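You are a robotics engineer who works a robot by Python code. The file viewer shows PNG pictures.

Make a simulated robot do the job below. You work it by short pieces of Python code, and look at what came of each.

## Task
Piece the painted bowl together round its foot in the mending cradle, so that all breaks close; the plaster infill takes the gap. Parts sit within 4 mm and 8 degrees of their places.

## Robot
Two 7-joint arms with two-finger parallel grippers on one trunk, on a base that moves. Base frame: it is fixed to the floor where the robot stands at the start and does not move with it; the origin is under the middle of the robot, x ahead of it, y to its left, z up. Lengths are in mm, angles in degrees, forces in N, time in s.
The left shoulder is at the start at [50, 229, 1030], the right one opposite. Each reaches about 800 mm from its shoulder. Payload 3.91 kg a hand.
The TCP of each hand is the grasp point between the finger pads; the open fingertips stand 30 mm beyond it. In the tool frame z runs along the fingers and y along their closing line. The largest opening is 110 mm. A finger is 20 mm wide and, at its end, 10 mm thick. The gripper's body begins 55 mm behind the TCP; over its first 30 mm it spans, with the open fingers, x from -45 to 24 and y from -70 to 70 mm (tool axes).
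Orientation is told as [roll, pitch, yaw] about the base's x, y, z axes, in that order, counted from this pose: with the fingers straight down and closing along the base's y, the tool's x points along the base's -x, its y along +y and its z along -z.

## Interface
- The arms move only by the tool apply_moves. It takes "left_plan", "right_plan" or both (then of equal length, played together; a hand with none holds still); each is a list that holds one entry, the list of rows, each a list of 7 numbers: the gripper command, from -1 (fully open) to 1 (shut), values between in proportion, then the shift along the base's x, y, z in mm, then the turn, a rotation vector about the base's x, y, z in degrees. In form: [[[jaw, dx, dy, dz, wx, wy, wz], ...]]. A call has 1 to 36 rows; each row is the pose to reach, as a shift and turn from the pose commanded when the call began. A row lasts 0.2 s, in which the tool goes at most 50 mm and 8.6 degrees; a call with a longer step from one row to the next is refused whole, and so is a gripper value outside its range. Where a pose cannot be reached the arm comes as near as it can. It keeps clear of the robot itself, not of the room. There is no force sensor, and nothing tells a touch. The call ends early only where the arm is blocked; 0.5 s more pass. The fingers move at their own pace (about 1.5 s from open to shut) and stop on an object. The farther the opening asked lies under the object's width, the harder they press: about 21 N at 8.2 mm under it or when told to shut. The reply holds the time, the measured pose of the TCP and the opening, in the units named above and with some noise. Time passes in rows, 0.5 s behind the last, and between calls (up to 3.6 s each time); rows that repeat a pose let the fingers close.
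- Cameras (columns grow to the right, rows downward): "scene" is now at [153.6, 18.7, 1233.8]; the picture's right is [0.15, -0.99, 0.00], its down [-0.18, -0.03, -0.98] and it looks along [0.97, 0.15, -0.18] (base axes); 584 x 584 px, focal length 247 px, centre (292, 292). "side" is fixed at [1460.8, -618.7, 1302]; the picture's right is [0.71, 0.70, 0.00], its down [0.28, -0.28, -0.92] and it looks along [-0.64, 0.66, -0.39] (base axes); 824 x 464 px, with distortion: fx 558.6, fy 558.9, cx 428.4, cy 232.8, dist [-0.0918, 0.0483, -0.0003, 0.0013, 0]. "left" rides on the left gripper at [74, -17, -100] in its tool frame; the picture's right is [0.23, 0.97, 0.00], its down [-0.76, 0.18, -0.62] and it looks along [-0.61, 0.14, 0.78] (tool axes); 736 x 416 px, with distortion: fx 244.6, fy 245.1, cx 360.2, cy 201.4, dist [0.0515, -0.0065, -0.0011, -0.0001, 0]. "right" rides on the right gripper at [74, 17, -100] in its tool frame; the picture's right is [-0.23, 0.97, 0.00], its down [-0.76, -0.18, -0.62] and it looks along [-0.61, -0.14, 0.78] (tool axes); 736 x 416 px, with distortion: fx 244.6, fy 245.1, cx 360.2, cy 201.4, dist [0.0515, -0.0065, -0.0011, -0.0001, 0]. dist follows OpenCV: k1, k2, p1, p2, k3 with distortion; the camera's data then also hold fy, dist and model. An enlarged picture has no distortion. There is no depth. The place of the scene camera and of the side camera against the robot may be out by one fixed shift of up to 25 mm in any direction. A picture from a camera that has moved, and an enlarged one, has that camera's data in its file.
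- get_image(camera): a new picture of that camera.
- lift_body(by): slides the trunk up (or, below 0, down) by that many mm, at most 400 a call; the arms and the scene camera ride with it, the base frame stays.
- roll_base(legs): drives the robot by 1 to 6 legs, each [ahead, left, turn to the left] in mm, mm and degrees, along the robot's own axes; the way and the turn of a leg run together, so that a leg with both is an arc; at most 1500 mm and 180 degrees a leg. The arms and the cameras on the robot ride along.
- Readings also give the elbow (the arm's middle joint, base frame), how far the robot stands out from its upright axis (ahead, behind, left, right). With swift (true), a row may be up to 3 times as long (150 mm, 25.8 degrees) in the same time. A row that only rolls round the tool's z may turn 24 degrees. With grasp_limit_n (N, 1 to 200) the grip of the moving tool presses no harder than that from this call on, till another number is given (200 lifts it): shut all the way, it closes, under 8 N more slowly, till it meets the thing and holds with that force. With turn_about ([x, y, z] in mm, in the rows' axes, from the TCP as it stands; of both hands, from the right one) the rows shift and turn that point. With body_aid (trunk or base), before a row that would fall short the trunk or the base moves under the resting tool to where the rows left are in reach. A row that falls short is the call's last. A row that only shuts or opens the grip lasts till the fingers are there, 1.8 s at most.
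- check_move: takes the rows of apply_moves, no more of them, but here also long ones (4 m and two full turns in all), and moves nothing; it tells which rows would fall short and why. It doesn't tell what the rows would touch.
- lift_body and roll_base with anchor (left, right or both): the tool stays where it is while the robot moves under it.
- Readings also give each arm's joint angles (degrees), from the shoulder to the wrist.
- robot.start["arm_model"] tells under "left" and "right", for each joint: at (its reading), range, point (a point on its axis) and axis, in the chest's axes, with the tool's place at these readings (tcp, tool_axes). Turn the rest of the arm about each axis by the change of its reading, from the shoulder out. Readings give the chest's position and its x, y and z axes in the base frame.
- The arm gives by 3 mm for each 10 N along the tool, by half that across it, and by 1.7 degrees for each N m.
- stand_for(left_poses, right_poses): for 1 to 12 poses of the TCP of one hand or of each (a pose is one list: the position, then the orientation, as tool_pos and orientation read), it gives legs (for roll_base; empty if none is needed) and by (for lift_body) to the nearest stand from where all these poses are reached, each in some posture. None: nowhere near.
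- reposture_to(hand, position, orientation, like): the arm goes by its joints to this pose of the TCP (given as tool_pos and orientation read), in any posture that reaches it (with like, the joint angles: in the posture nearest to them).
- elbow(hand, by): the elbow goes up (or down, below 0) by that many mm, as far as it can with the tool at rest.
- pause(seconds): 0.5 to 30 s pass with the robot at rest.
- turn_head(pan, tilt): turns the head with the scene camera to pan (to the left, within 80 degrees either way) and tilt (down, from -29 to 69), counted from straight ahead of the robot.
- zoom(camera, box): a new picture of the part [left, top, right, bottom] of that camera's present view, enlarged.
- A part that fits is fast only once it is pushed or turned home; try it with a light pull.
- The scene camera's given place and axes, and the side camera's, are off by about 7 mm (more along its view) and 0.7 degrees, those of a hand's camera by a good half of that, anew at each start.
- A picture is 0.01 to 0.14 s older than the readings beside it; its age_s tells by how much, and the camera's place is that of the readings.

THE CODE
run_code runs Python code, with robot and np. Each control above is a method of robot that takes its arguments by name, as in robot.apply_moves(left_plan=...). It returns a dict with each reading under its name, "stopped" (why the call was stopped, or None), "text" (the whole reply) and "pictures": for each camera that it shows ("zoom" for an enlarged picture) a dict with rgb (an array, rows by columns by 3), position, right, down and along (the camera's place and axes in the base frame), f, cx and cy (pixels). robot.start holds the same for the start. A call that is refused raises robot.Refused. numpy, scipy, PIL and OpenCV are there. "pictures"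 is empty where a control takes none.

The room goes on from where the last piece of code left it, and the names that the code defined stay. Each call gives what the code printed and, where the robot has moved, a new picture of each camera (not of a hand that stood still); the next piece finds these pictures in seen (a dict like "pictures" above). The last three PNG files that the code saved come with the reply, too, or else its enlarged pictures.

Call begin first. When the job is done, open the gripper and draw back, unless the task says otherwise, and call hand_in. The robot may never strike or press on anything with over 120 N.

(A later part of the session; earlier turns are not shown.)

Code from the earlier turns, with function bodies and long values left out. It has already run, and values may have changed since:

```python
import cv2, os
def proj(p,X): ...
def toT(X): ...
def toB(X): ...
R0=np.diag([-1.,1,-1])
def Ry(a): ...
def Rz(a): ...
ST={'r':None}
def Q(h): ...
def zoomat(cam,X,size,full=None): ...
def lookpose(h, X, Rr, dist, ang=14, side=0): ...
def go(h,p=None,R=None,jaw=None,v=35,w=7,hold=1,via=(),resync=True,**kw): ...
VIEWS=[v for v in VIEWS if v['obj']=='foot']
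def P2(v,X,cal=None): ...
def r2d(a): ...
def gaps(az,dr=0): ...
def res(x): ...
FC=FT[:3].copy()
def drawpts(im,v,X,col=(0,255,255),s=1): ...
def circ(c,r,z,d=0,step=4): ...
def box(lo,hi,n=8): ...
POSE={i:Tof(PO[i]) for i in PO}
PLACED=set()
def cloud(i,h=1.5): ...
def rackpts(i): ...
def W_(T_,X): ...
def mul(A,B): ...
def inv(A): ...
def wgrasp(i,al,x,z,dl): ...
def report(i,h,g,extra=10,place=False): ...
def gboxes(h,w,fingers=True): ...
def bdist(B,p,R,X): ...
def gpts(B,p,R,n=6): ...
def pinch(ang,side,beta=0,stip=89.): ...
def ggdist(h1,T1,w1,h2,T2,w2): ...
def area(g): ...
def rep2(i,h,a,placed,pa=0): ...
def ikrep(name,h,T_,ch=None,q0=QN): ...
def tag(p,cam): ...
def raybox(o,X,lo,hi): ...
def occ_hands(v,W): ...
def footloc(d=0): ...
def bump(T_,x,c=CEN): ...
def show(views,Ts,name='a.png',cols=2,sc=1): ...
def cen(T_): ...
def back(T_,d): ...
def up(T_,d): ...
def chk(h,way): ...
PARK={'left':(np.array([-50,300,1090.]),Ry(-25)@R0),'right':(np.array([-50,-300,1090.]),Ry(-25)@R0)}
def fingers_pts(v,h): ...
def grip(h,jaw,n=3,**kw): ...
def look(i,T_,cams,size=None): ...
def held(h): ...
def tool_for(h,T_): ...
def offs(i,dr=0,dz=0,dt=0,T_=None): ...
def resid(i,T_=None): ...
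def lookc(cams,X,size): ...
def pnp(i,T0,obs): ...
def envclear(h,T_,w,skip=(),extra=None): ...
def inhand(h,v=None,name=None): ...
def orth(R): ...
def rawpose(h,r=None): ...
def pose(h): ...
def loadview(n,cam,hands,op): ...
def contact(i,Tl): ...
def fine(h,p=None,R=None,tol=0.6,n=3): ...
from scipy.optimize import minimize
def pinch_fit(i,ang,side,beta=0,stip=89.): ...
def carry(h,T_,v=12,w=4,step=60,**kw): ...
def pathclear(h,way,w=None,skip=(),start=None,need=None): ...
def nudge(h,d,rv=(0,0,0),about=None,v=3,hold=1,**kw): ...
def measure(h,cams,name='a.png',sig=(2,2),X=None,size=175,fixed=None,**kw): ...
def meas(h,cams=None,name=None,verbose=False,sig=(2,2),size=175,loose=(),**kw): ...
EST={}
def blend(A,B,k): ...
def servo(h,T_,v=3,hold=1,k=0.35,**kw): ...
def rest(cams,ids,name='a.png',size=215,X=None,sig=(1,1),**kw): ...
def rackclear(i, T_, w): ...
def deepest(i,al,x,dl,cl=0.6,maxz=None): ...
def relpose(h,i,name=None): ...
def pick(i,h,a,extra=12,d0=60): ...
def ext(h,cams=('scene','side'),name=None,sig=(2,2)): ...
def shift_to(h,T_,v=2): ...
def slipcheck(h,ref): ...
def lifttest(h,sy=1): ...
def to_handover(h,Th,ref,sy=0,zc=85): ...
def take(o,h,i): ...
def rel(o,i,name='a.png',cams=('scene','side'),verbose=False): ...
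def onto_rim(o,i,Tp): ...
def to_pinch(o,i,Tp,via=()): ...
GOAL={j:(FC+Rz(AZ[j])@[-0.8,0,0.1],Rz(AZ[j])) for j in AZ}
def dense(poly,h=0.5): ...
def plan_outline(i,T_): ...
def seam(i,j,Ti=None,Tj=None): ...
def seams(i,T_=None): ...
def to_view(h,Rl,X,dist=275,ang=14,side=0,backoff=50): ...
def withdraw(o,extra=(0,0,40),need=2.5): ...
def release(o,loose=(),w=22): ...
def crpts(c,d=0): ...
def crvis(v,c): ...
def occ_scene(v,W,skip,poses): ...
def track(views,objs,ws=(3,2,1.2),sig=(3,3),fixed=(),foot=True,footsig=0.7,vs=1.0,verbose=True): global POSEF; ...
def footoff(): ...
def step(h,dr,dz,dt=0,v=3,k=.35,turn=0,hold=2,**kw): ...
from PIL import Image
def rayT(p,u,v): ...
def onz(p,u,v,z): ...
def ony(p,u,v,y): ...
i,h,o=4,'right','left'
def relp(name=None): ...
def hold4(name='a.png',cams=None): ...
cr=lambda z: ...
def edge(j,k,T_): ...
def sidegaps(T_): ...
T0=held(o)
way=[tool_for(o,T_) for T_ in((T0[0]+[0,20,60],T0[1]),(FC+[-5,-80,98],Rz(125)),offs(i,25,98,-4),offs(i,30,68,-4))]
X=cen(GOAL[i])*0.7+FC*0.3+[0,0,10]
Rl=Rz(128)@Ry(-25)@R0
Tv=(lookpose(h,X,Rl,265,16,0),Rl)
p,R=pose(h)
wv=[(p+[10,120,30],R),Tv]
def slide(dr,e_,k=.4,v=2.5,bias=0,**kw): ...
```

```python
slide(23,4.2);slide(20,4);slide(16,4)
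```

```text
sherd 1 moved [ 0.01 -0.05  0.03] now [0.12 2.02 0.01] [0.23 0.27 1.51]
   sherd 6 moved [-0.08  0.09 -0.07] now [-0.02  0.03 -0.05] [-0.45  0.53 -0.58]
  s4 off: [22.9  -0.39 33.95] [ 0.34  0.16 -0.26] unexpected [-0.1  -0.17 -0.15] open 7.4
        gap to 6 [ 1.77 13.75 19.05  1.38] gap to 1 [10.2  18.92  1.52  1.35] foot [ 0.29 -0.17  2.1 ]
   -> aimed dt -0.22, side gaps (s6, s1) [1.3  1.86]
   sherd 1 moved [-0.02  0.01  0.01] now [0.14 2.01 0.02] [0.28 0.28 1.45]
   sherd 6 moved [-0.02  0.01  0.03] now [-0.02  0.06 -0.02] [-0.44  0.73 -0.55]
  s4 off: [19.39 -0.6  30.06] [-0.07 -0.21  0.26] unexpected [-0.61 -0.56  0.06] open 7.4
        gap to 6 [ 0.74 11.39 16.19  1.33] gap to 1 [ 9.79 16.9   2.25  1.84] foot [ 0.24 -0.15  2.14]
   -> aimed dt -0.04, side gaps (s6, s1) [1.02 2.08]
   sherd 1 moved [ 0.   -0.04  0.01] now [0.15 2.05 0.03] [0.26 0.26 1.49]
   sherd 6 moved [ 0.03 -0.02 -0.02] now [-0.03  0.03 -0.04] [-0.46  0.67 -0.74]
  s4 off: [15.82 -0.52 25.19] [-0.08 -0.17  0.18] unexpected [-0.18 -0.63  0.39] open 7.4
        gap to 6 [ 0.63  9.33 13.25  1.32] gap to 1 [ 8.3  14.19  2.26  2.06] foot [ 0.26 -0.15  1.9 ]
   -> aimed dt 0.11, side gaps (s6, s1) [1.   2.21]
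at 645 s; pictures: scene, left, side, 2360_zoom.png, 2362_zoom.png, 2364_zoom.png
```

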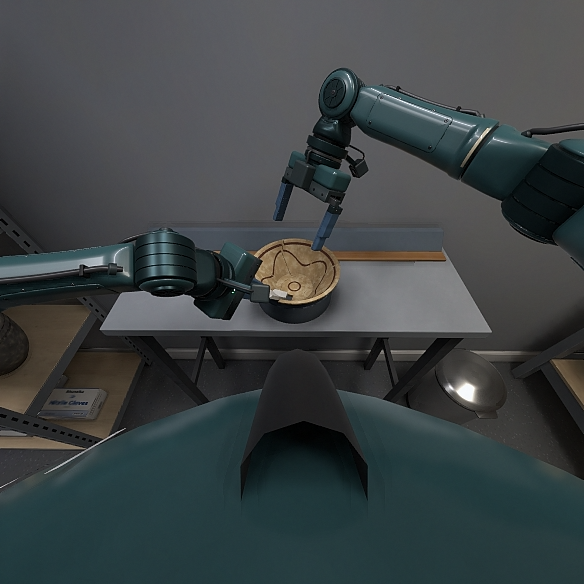

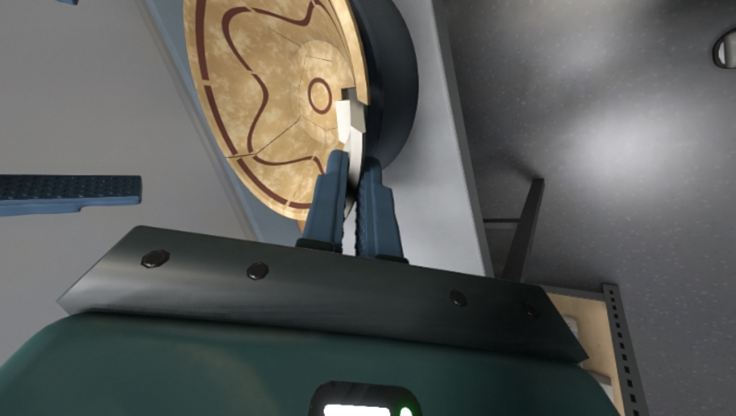

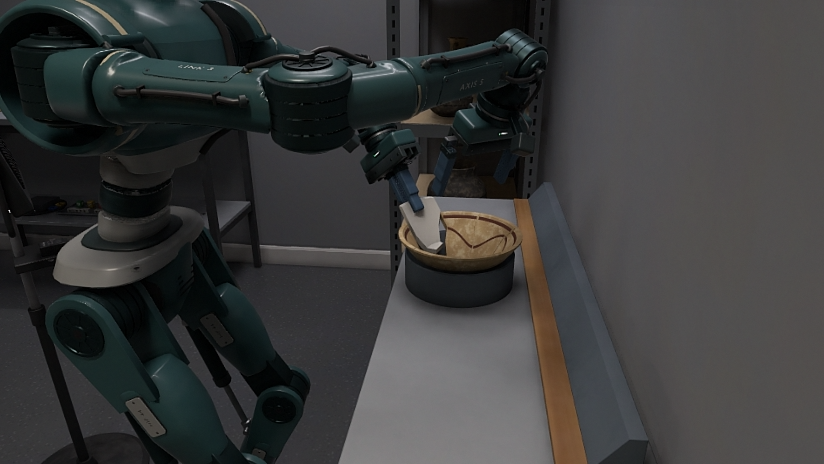

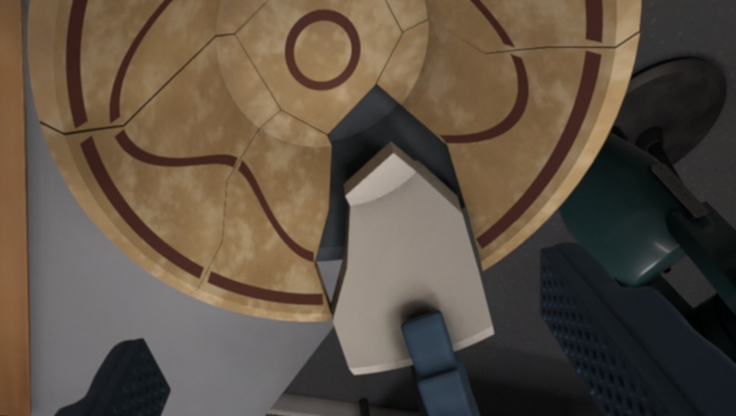

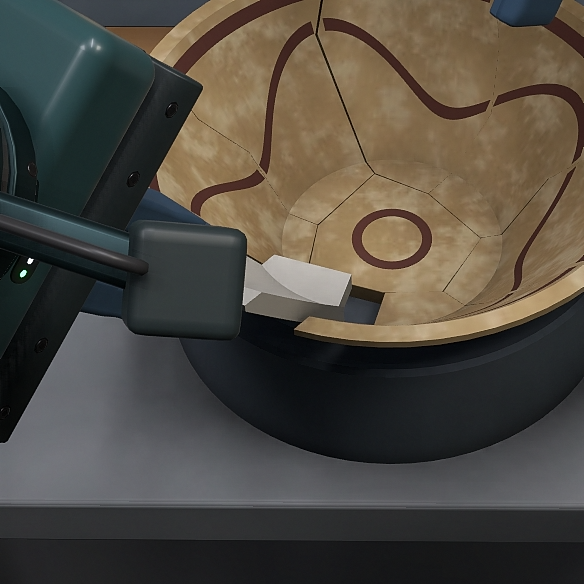

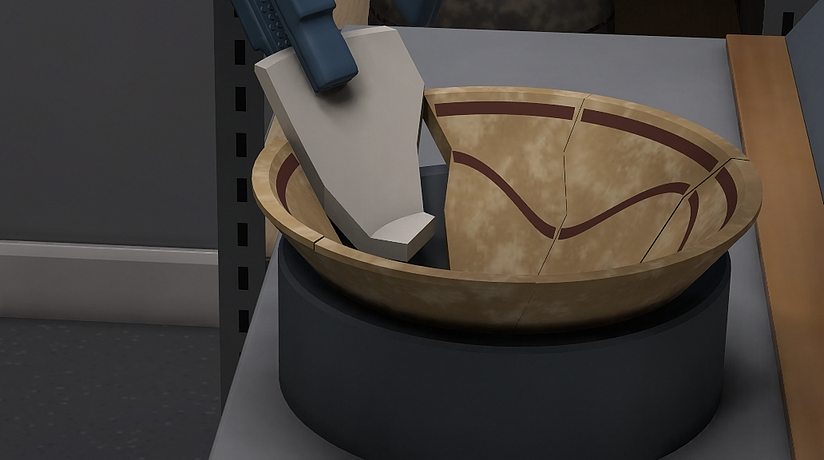

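```python
slide(12,3.8);slide(8,3.5);slide(4.5,3)
```

```text
sherd 1 moved [-0.01  0.   -0.  ] now [0.15 2.04 0.02] [0.26 0.26 1.49]
   sherd 6 moved [-0.05  0.06 -0.03] now [ 0.03  0.07 -0.07] [-0.47  0.59 -0.75]
  s4 off: [12.88  0.91 18.69] [ 0.14  0.34 -0.19] unexpected [ 0.88  0.62 -0.71] open 7.4
        gap to 6 [ 2.16  8.65 11.37  2.4 ] gap to 1 [ 5.36 10.75  0.71  0.87] foot [ 0.25 -0.15  2.01]
   -> aimed dt 0.29, side gaps (s6, s1) [2.21 0.88]
   sherd 1 moved [ 0.02 -0.06  0.01] now [0.14 2.11 0.04] [0.28 0.26 1.53]
   sherd 6 moved [-0.02 -0.28  0.17] now [-0.26  0.11  0.1 ] [-0.29  0.95 -0.33]
  s4 off: [ 8.83  0.27 15.04] [ 0.06  0.22 -0.13] unexpected [ 0.83 -0.15  1.14] open 7.4
        gap to 6 [0.71 5.62 7.68 1.24] gap to 1 [4.56 8.33 1.57 1.87] foot [ 0.25 -0.16  1.98]
   -> aimed dt 0.42, side gaps (s6, s1) [1.03 1.59]
   sherd 1 moved [0.02 0.05 0.08] now [0.11 2.06 0.11] [0.19 0.27 1.4 ]
   sherd 6 moved [ 0.02  0.2  -0.08] now [-0.05  0.08  0.02] [-0.23  1.05 -0.19]
  s4 off: [5.54 2.13 8.36] [ 0.08  0.21 -0.19] unexpected [ 1.04  1.09 -0.49] open 7.4
        gap to 6 [2.47 5.22 5.93 3.01] gap to 1 [ 1.5   4.61 -0.3   0.15] foot [ 0.22 -0.13  2.03]
   -> aimed dt 1.04, side gaps (s6, s1) [ 2.29 -0.37]
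at 648 s; pictures: scene, left, side, 2386_zoom.png, 2388_zoom.png, 2390_zoom.png
```

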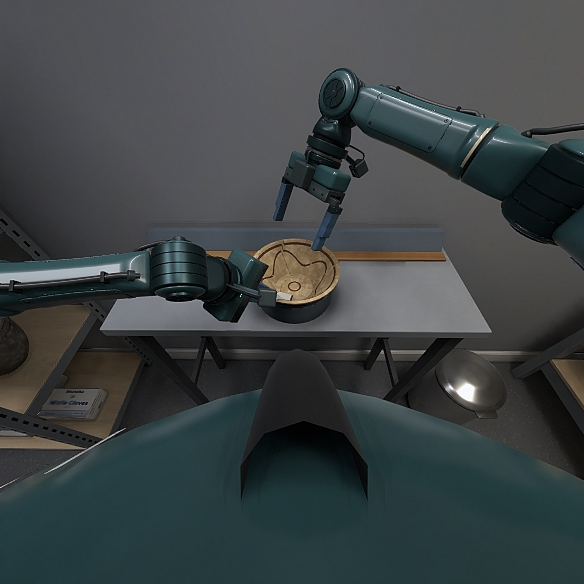

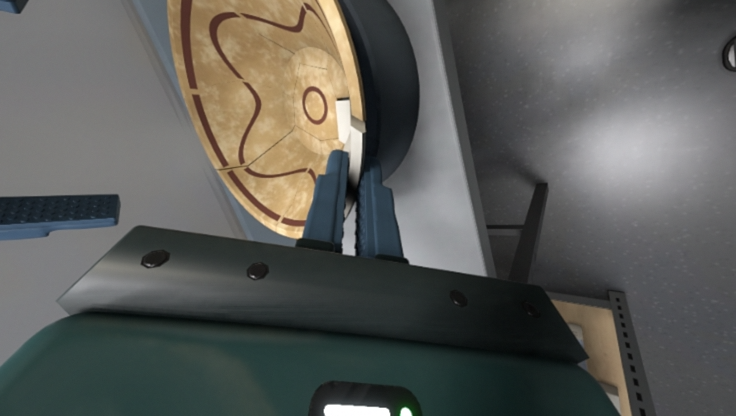

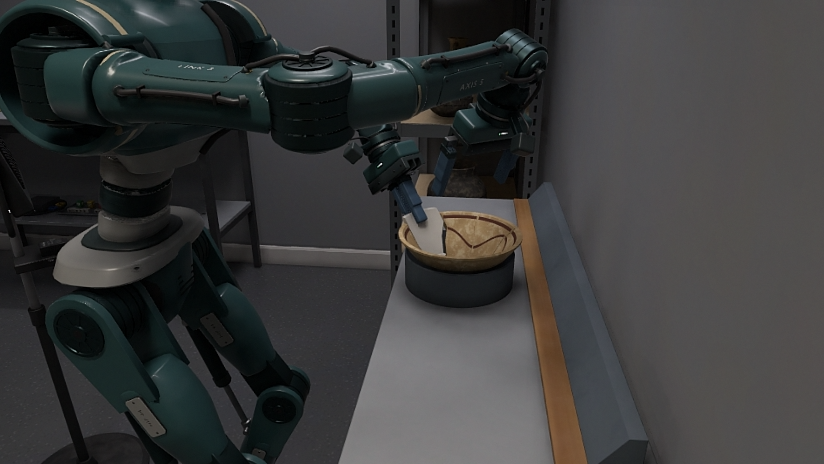

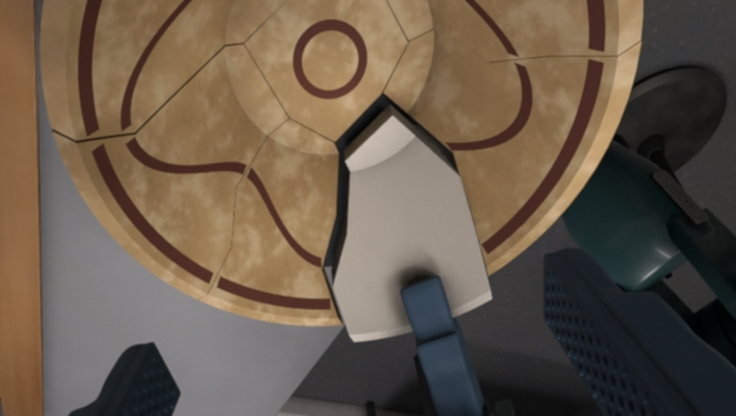

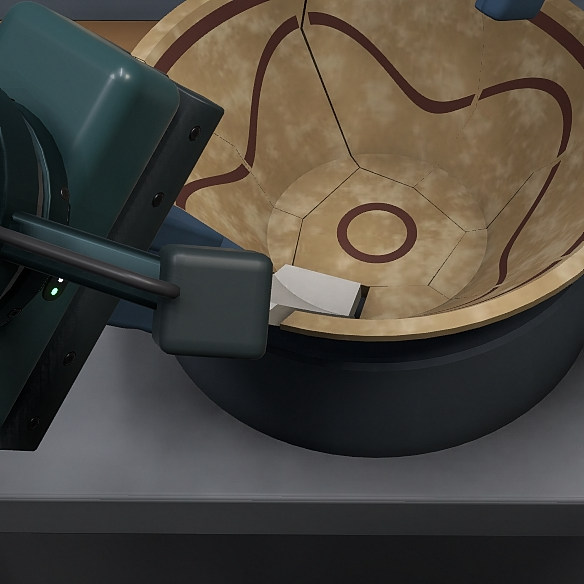

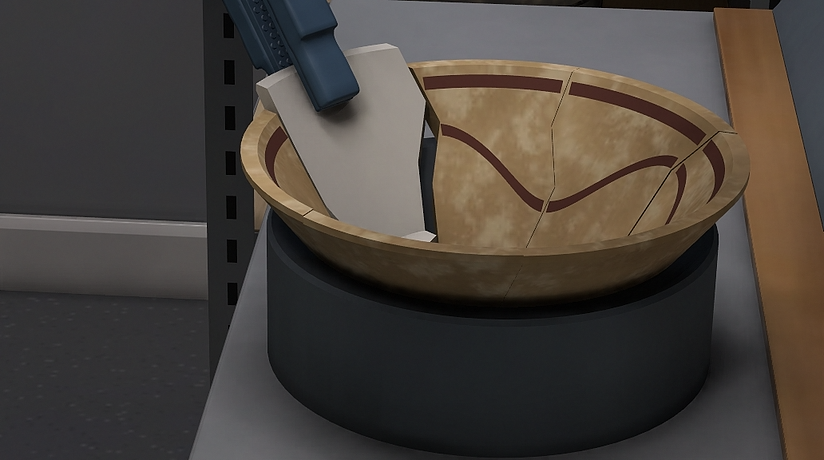

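```python
slide(2.4,2.2,bias=-.3);slide(0.9,1.0,bias=-.15,k=.35)
```

```text
sherd 1 moved [-0.05 -0.18 -0.05] now [0.21 2.23 0.07] [0.28 0.23 1.73]
   sherd 6 moved [-0.1   0.36 -0.21] now [ 0.3   0.17 -0.19] [-0.29  0.76 -0.5 ]
  s4 off: [1.35 0.3  6.9 ] [ 0.07  0.21 -0.17] unexpected [-1.05 -0.41  1.58] open 7.4
        gap to 6 [0.62 1.19 1.27 1.23] gap to 1 [1.72 2.88 1.95 2.69] foot [ 0.23 -0.16  2.05]
   -> aimed dt 0.71, side gaps (s6, s1) [0.43 1.59]
   sherd 1 moved [ 0.03 -0.02 -0.01] now [0.19 2.25 0.06] [0.28 0.24 1.74]
   sherd 6 moved [-0.25 -0.09  0.04] now [ 0.22  0.43 -0.15] [-0.26  0.69 -0.46]
  s4 off: [ 0.74 -0.28  1.85] [-0.37 -0.25 -0.35] unexpected [-0.16 -1.09 -0.32] open 7.4
        gap to 6 [-0.35  0.08  0.12  0.47] gap to 1 [2.24 3.05 2.51 3.19] foot [ 0.22 -0.16  2.29]
   -> aimed dt 0.81, side gaps (s6, s1) [-0.56  2.16]
at 650 s; pictures: scene, left, side, 2405_zoom.png, 2407_zoom.png, 2409_zoom.png
```

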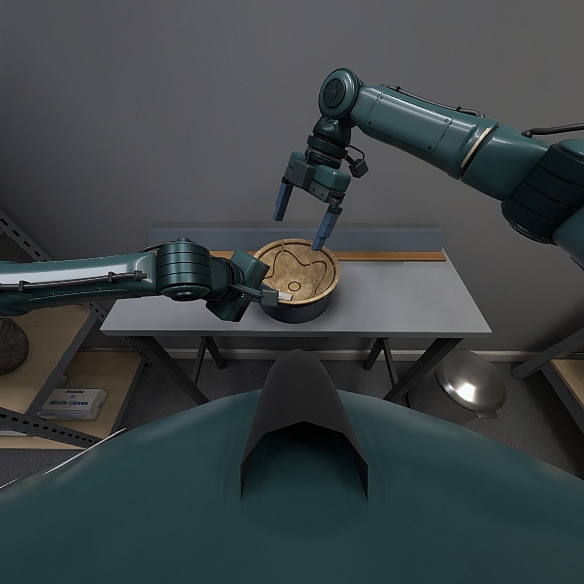

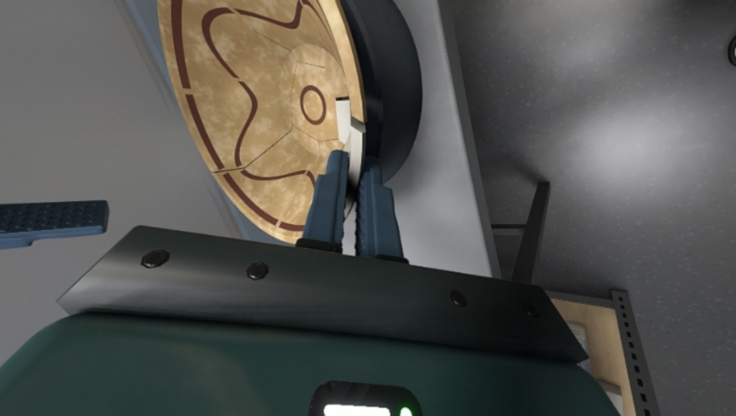

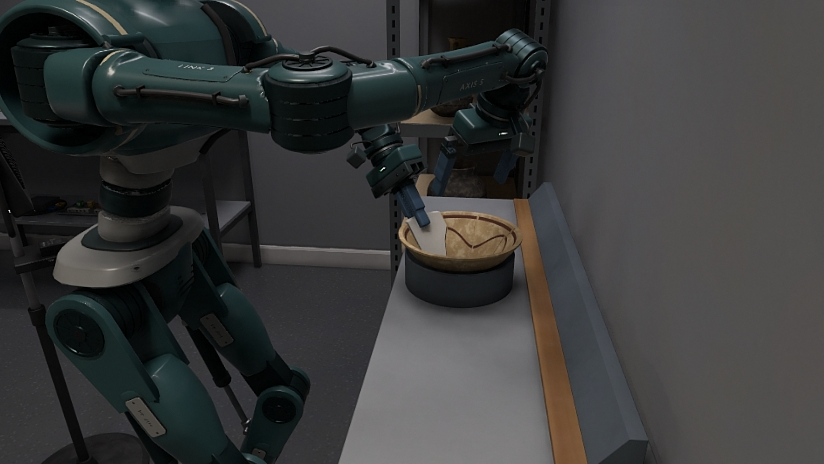

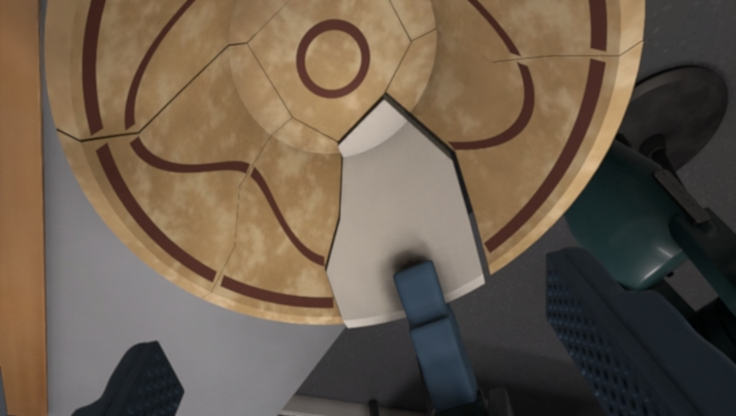

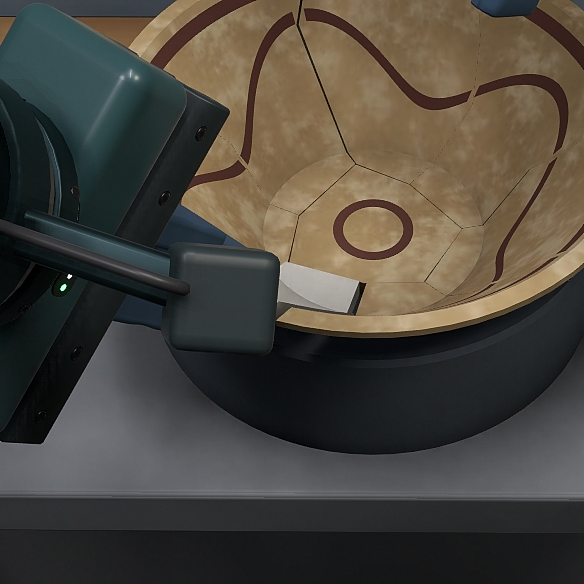

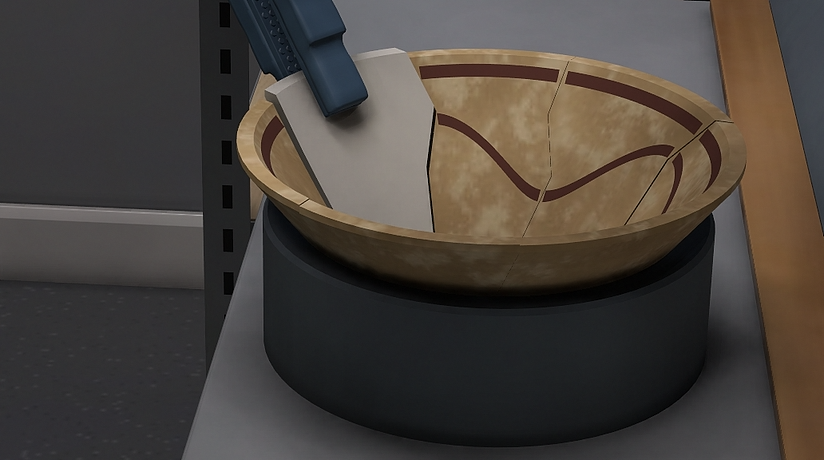

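```python
vs=[zoomat(c,FC,85) for c in('right','scene')]
```

```text
at 650 s; pictures: 2412_zoom.png, 2414_zoom.png
```

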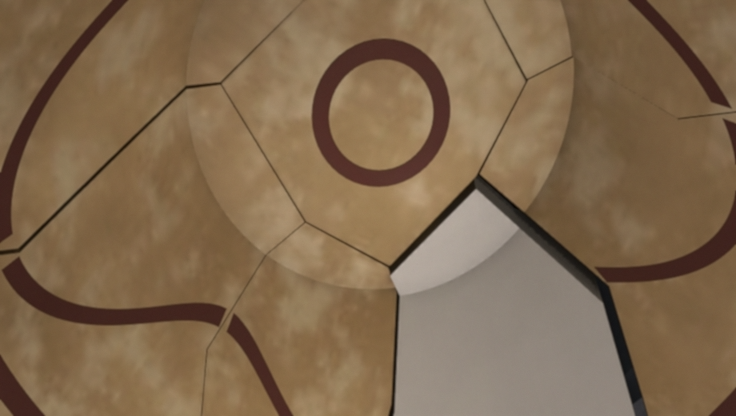

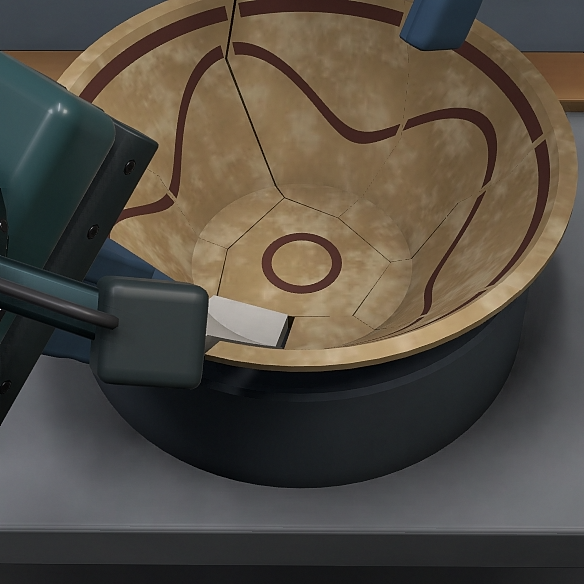

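```python
step(o,0.15,0.7,0.9,v=2,k=.35,loose=[1,6],size=170);print(sidegaps(POSE[4]))
```

```text
sherd 1 moved [ 0.    0.02 -0.  ] now [0.18 2.23 0.06] [0.33 0.24 1.62]
   sherd 6 moved [ 0.04 -0.13 -0.04] now [ 0.09  0.39 -0.19] [-0.29  0.25  0.02]
  s4 off: [-0.07  0.16 -0.  ] [-0.18 -0.08  0.24] unexpected [-0.22 -0.74 -0.7 ] open 7.4
        gap to 6 [0.01 0.11 0.05 0.44] gap to 1 [1.73 2.05 2.13 2.65] foot [ 0.28 -0.21  1.85]
[-0.16  1.65]
at 651 s; pictures: scene, side, 2418_zoom.png, 2420_zoom.png, 2422_zoom.png
```

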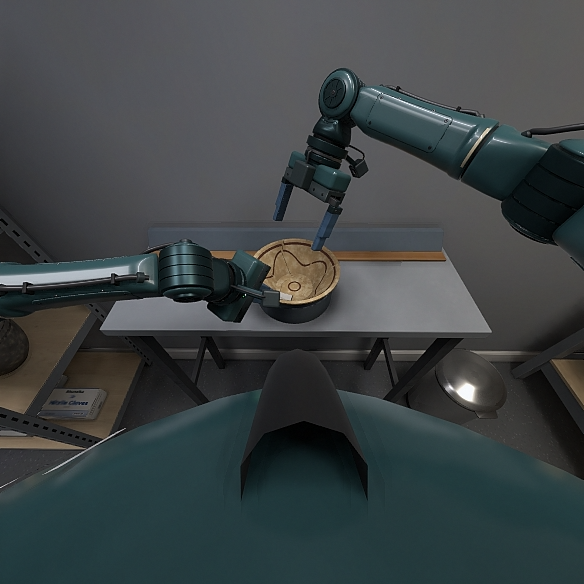

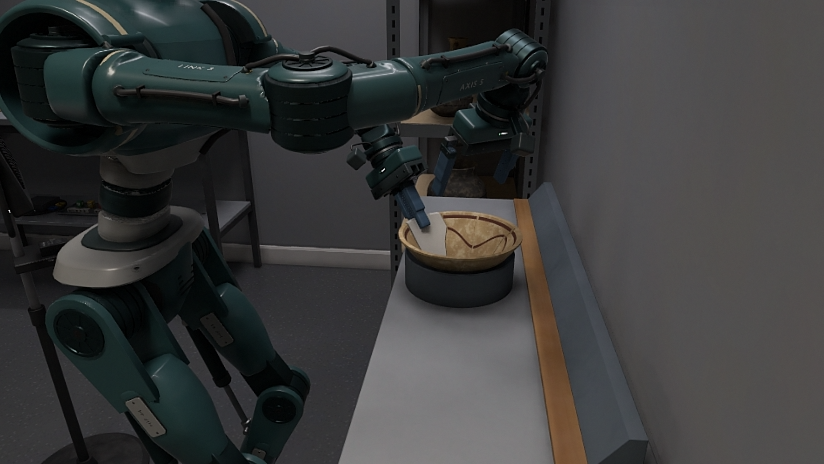

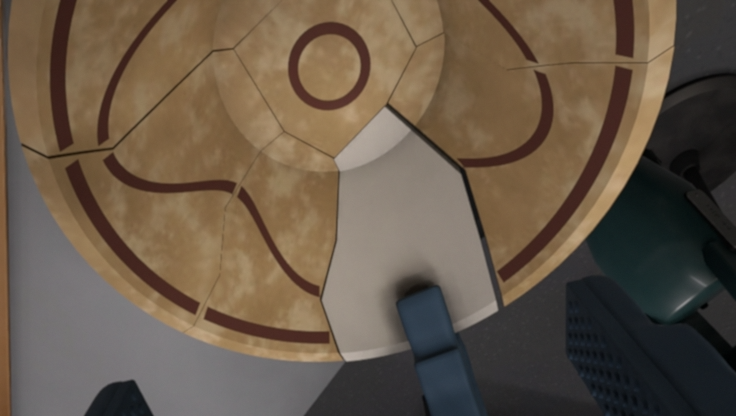

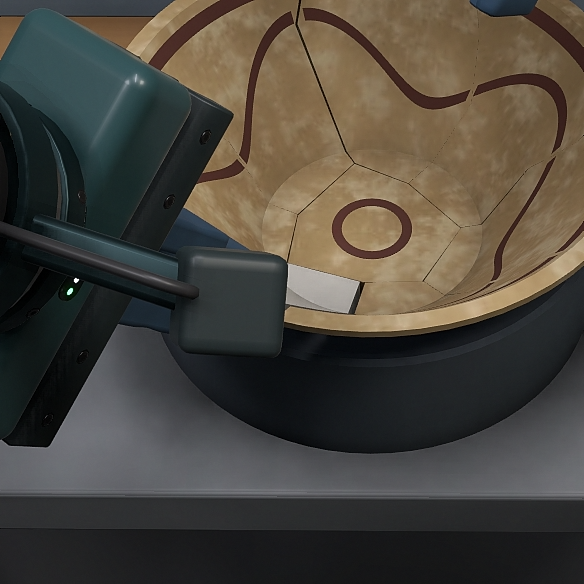

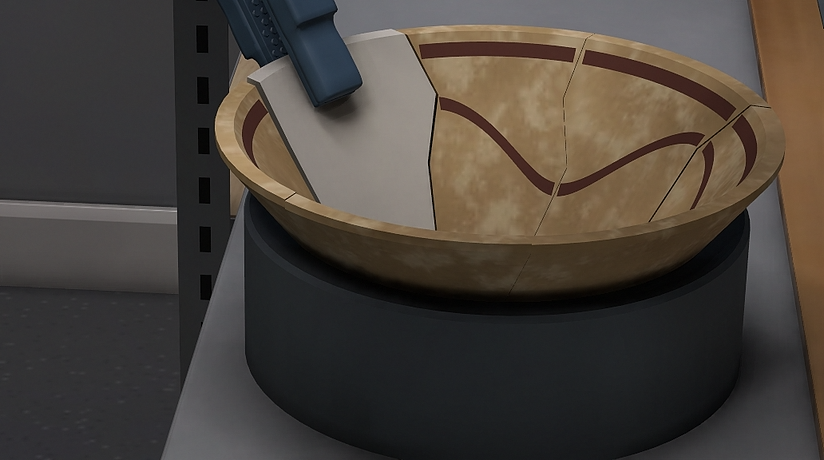

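```python
def finds(x,path,depth=0,out=None):
    if isinstance(x,dict) and 'rgb' in x: out.append((path,x));return
    if depth>3: return
    if isinstance(x,dict): it=list(x.items())[:80]
    elif isinstance(x,(list,tuple)) and len(x)<200: it=enumerate(x)
    else: return
    for k,v in it: finds(v,path+[k],depth+1,out)
allv=[]
for k,v in list(globals().items()):
    if k.startswith('_') or k in('allv',): continue
    finds(v,[k],0,allv)
seenid=set();cand=[]
for path,v in allv:
    if id(v) in seenid: continue
    seenid.add(id(v))
    try:
        uv=proj(v,toB(FC))[0];d=toB(FC)-v['position'];H,W=v['rgb'].shape[:2]
        if d@v['along']>0 and 40<uv[0]<W-40 and 40<uv[1]<H-40:
            s=v['f']/(d@v['along']);el=np.degrees(np.arcsin(-d[2]/np.linalg.norm(d)))
            if s>2: cand.append((path,v));print(path,v.get('cam'),'px/mm %.1f elev %.0f'%(s,el),uv.round())
    except Exception as ex: pass
```

```text
['r3', 'pictures', 'zoom'] None px/mm 2.7 elev 27 [388. 268.]
['DB', 'A_c'] None px/mm 2.9 elev 40 [282. 338.]
['VIEWS', 0] left px/mm 4.1 elev 77 [391. 195.]
['VIEWS', 1] left px/mm 4.1 elev 78 [390. 179.]
['VIEWS', 2] left px/mm 4.2 elev 75 [375. 165.]
['VIEWS', 3] left px/mm 4.1 elev 57 [390. 101.]
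['VIEWS', 4] left px/mm 4.2 elev 48 [393. 161.]
['VIEWS', 5] left px/mm 4.1 elev 60 [387. 185.]
['VIEWS', 6] left px/mm 4.0 elev 78 [388. 215.]
['VIEWS', 7] left px/mm 4.2 elev 67 [394. 184.]
['VIEWS', 18] right px/mm 4.2 elev 76 [387. 183.]
['VIEWS', 19] right px/mm 4.1 elev 77 [383. 200.]
['VIEWS', 20] right px/mm 4.0 elev 73 [363. 211.]
['VIEWS', 21] right px/mm 4.1 elev 55 [379. 176.]
['VIEWS', 22] right px/mm 4.1 elev 48 [378. 134.]
['VIEWS', 23] right px/mm 4.2 elev 60 [378. 152.]
['VIEWS', 24] right px/mm 4.2 elev 79 [386. 173.]
['VIEWS', 25] right px/mm 4.2 elev 67 [385. 173.]
['VIEWS', 36] scene px/mm 2.8 elev 52 [278. 318.]
['VIEWS', 44] side px/mm 3.0 elev 27 [412. 263.]
['vs', 0] right px/mm 4.4 elev 61 [368. 127.]
['vs', 1] scene px/mm 2.5 elev 50 [292. 292.]
at 651 s; pictures: none, as the robot has not moved
```

```python
S_=6.;N_=int(80*S_)
def rect(v,c=FC,S=S_,N=N_):
    g=(np.arange(N)-N/2)/S;Xg,Yg=np.meshgrid(g,-g);P=np.c_[Xg.ravel()+c[0],Yg.ravel()+c[1],np.full(N*N,c[2])]
    uv=P2(v,P).astype(np.float32).reshape(N,N,2);return cv2.remap(v['rgb'],uv[...,0],uv[...,1],cv2.INTER_CUBIC)
gq=(np.arange(N_)-N_/2)/S_;RR=np.hypot(*np.meshgrid(gq,gq))
def tex(im):
    z=np.log(cv2.cvtColor(im,cv2.COLOR_RGB2GRAY).astype(np.float32)+5);ok=((RR<23.5)&((RR<10.3)|(RR>17.7))).astype(np.float32)
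    nb=lambda s:cv2.GaussianBlur(z*ok,(0,0),s)/(cv2.GaussianBlur(ok,(0,0),s)+1e-4)
    return (nb(2)-nb(22))*ok,ok
def regis(a,b):
    A,ok=tex(a);B,_=tex(b);m=cv2.erode(ok,np.ones((7,7)))>0
    def cost(x):
        M=cv2.getRotationMatrix2D((N_/2,N_/2),x[0],1);M[:,2]+=[x[1]*S_,-x[2]*S_];W=cv2.warpAffine(A,M,(N_,N_),flags=cv2.INTER_CUBIC)
        return -np.corrcoef(W[m],B[m])[0,1]
    s=minimize(cost,[0.5,0,0],method='Nelder-Mead',options=dict(initial_simplex=[[0,0,0],[1.5,0,0],[0,.5,0],[0,0,.5]],xatol=.01,fatol=1e-5));return np.r_[s.x,-s.fun].round(2)
old=[rect(VIEWS[k]) for k in(0,1,2,6,7,18,19,20,24,25)]
vn=[zoomat(c,FC+[0,0,10],150) for c in('right','scene','side')];track(vn,{4:POSE[4]},sig=(.7,.7),fixed=sorted(PLACED),verbose=True)
new=rect(vn[0]);new2=rect(vn[1])
print('old vs old',[regis(old[0],b)[0] for b in old[1:]])
for nm,b in(('right',new),('scene',new2)):
    r_=np.array([regis(a,b) for a in old]);print(nm,r_[:,0],r_.mean(0).round(2))
Image.fromarray(np.hstack([old[0],new,new2])).save('a.png')
```

```text
right [-0.04  0.18 -0.58  0.18 -0.2   0.12]  4:70/70 1:60/88 2:54/59 5:78/102 6:87/96 7:14/31 foot:64/78 cradle:0/1
   scene [-0.07  0.04 -0.01  0.   -0.01  0.01]  4:16/16 1:78/94 2:58/73 3:47/66 5:59/64 6:12/18 7:54/77 foot:76/80 cradle:27/27
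   side [ 0.14  0.01 -0.01  0.    0.01  0.  ]  4:26/26 1:45/53 2:56/62 3:43/53 5:33/45 6:13/20 7:46/53 cradle:44/45
 obj 4 moved [ 0.06 -0.08  0.18  0.24  0.08 -0.2 ] sd [0.08 0.12 0.16 0.25 0.2  0.18]
 foot at [ 0.24 -0.2   1.99] [0.06 0.06 0.33]
old vs old [np.float64(0.06), np.float64(0.1), np.float64(-0.01), np.float64(0.08), np.float64(0.16), np.float64(0.09), np.float64(-0.08), np.float64(0.18), np.float64(0.14)]
right [0.88 0.75 0.76 0.8  0.74 0.72 0.73 0.9  0.64 0.74] [ 0.77  0.12 -0.15  0.6 ]
scene [0.71 0.62 0.64 0.74 0.62 0.53 0.59 0.77 0.51 0.55] [ 0.63  0.2  -0.27  0.95]
at 651 s; pictures: a.png
```

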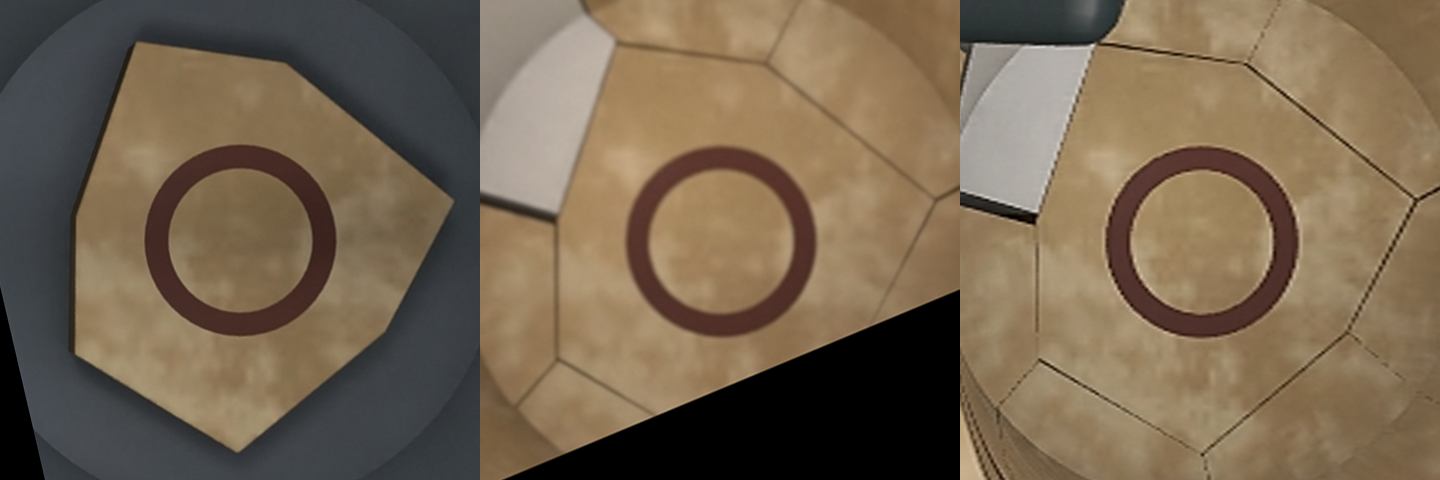

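```python
POSEF=(FC+[0.17,-0.2,0],Rz(0.7))
step(o,0.25,0.8,1.15,v=2,k=.35,loose=[1,6],size=170);print(sidegaps(POSE[4]))
```

```text
sherd 1 moved [ 0.03  0.01 -0.02] now [0.14 2.23 0.03] [0.32 0.25 1.61]
   sherd 6 moved [-0.52  0.01  0.05] now [ 0.11  0.91 -0.14] [-0.4   0.55 -0.06]
  s4 off: [0.37 0.56 0.69] [0.01 0.04 0.17] unexpected [ 0.12 -0.59 -0.11] open 7.4
        gap to 6 [0.13 0.2  0.06 0.52] gap to 1 [1.36 2.05 1.69 2.28] foot [ 0.24 -0.19  2.09]
[-0.05  1.24]
at 652 s; pictures: scene, side, 2433_zoom.png, 2435_zoom.png, 2437_zoom.png
```

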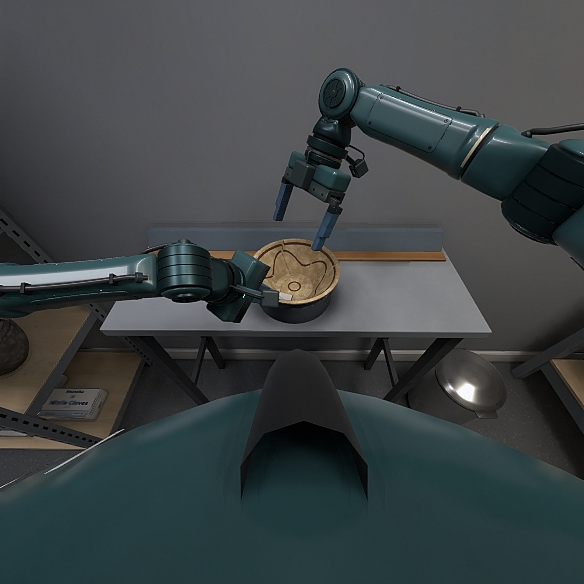

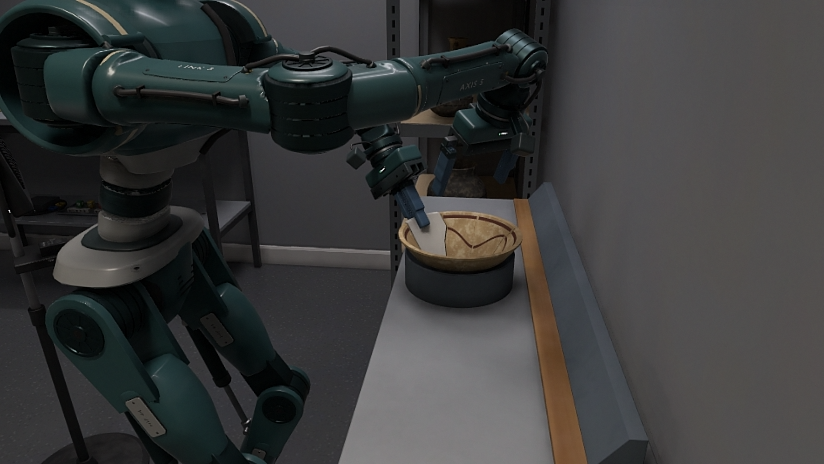

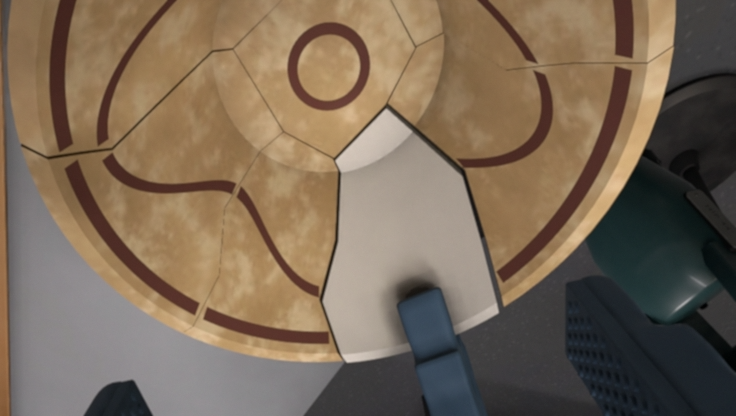

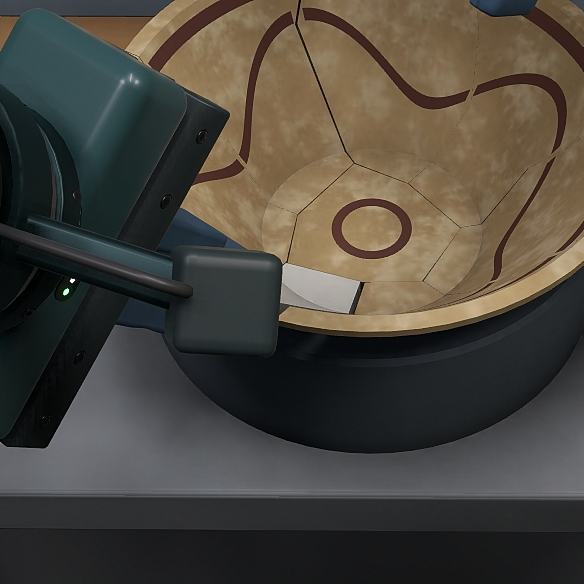

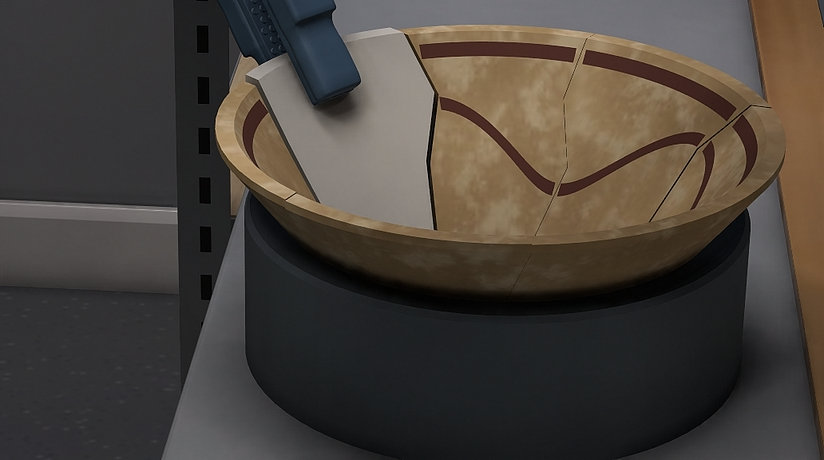

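```python
G6=GOAL[6];POSE[6]=(POSE[6][0]+G6[1]@[-0.1,-0.8,0.1],POSE[6][1]);print(resid(6))
step(o,0.0,0.25,1.1,v=2,k=.35,size=170);print(sidegaps(POSE[4]))
```

```text
(array([ 0.01,  0.11, -0.04]), array([-0.4 ,  0.55, -0.06]))
  s4 off: [-0.13  1.25  0.59] [0.09 0.17 0.15] unexpected [-0.13  0.15  0.34] open 7.4
        gap to 6 [1.32 1.22 0.83 1.64] gap to 1 [0.46 1.16 1.01 1.66] foot [ 0.27 -0.21  2.12]
[1.16 0.23]
at 652 s; pictures: scene, side, 2442_zoom.png, 2444_zoom.png, 2446_zoom.png
```

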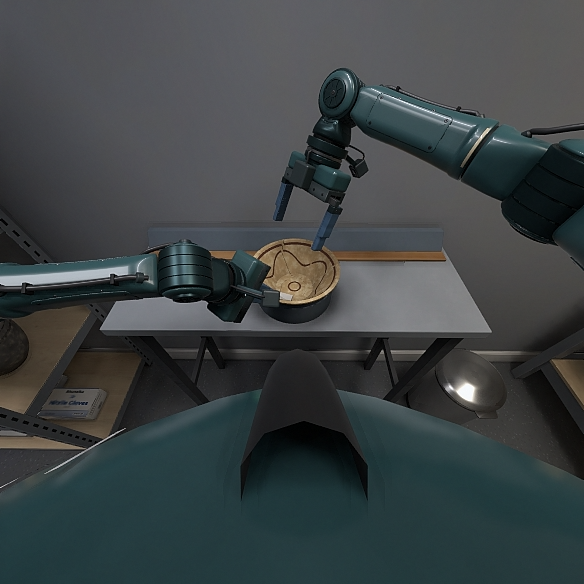

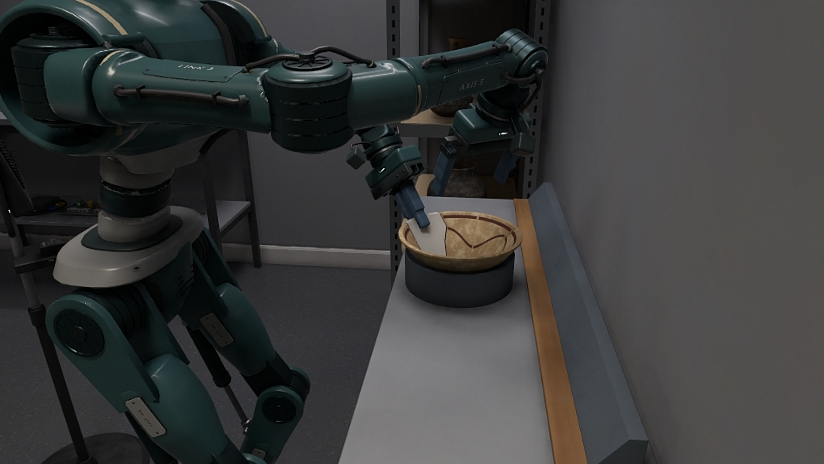

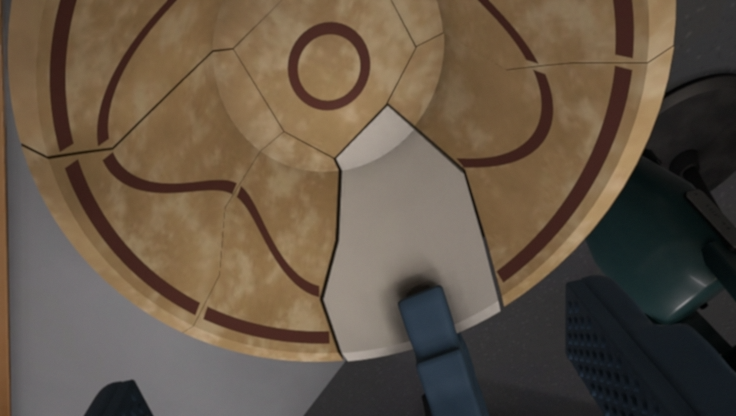

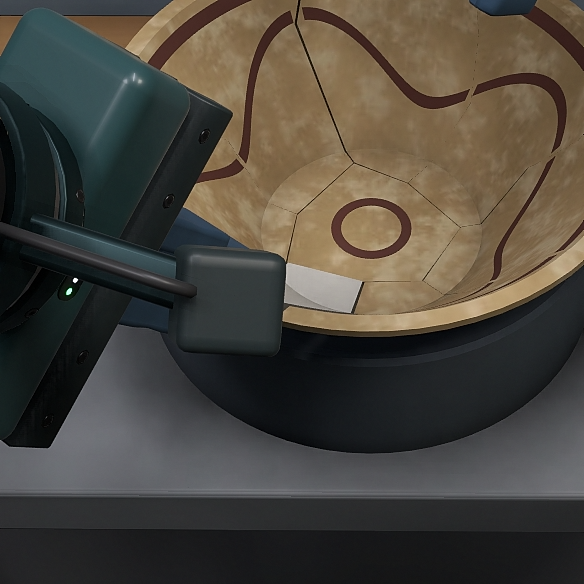

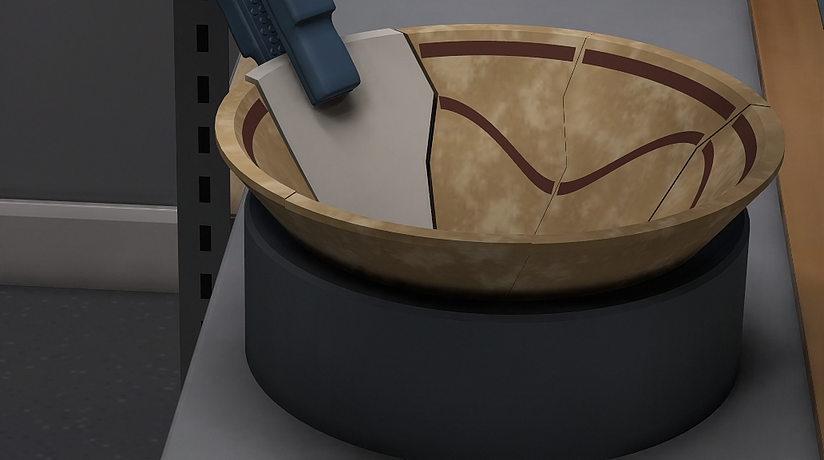

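```python
step(o,0.0,0.05,0.95,v=2,k=.35,size=170)
release(o); withdraw(o,(10,30,30)); print(Q(o))
p,R=pose(o);Pl=(np.array([-90,300,1110.]),PARK['left'][1]);wv=[(p+[10,70,40],Rz(-25)@R),Pl];chk(o,wv);pathclear(o,wv,need=10);go(o,*Pl,via=wv[:1],v=20,jaw=-1)
vs=rest(['right','scene','side'],[4],size=230,verbose=False);print(seams(4),PLACED)
```

```text
s4 off: [-0.19  1.51  0.37] [ 0.05  0.1  -0.21] unexpected [-0.19  0.56  0.32] open 7.4
        gap to 6 [1.75 1.42 0.77 1.84] gap to 1 [0.05 1.   0.68 1.45] foot [ 0.22 -0.2   2.19]
  s4 off: [-0.1   1.43 -0.34] [0.24 1.06 0.4 ] unexpected [ 0.09 -0.08 -0.7 ] open 22.4
        gap to 6 [1.42 1.24 1.1  1.82] gap to 1 [0.17 0.81 0.88 1.47]
clear left {'wall': 279.8, 'table': 66.2, 'fix': 18.4, 'hand': 76.9, 'sherd': 4.8}
[ 75.7  54.5 -82.7 132.3  56.5 -62.8 133. ]
every row is in reach
clear left {'wall': 273.3, 'table': 134.3, 'fix': 98.1, 'hand': 123.7, 'sherd': 67.5}
s4 at rest [-0.11  1.53 -0.3 ] [0.31 0.99 0.55]
 gap to 6 [1.48 1.33 1.21 1.92] gap to 1 [0.13 0.72 0.81 1.37] {1, 2, 3, 4, 5, 6, 7}
at 661 s; pictures: scene, left, side, a.png
```

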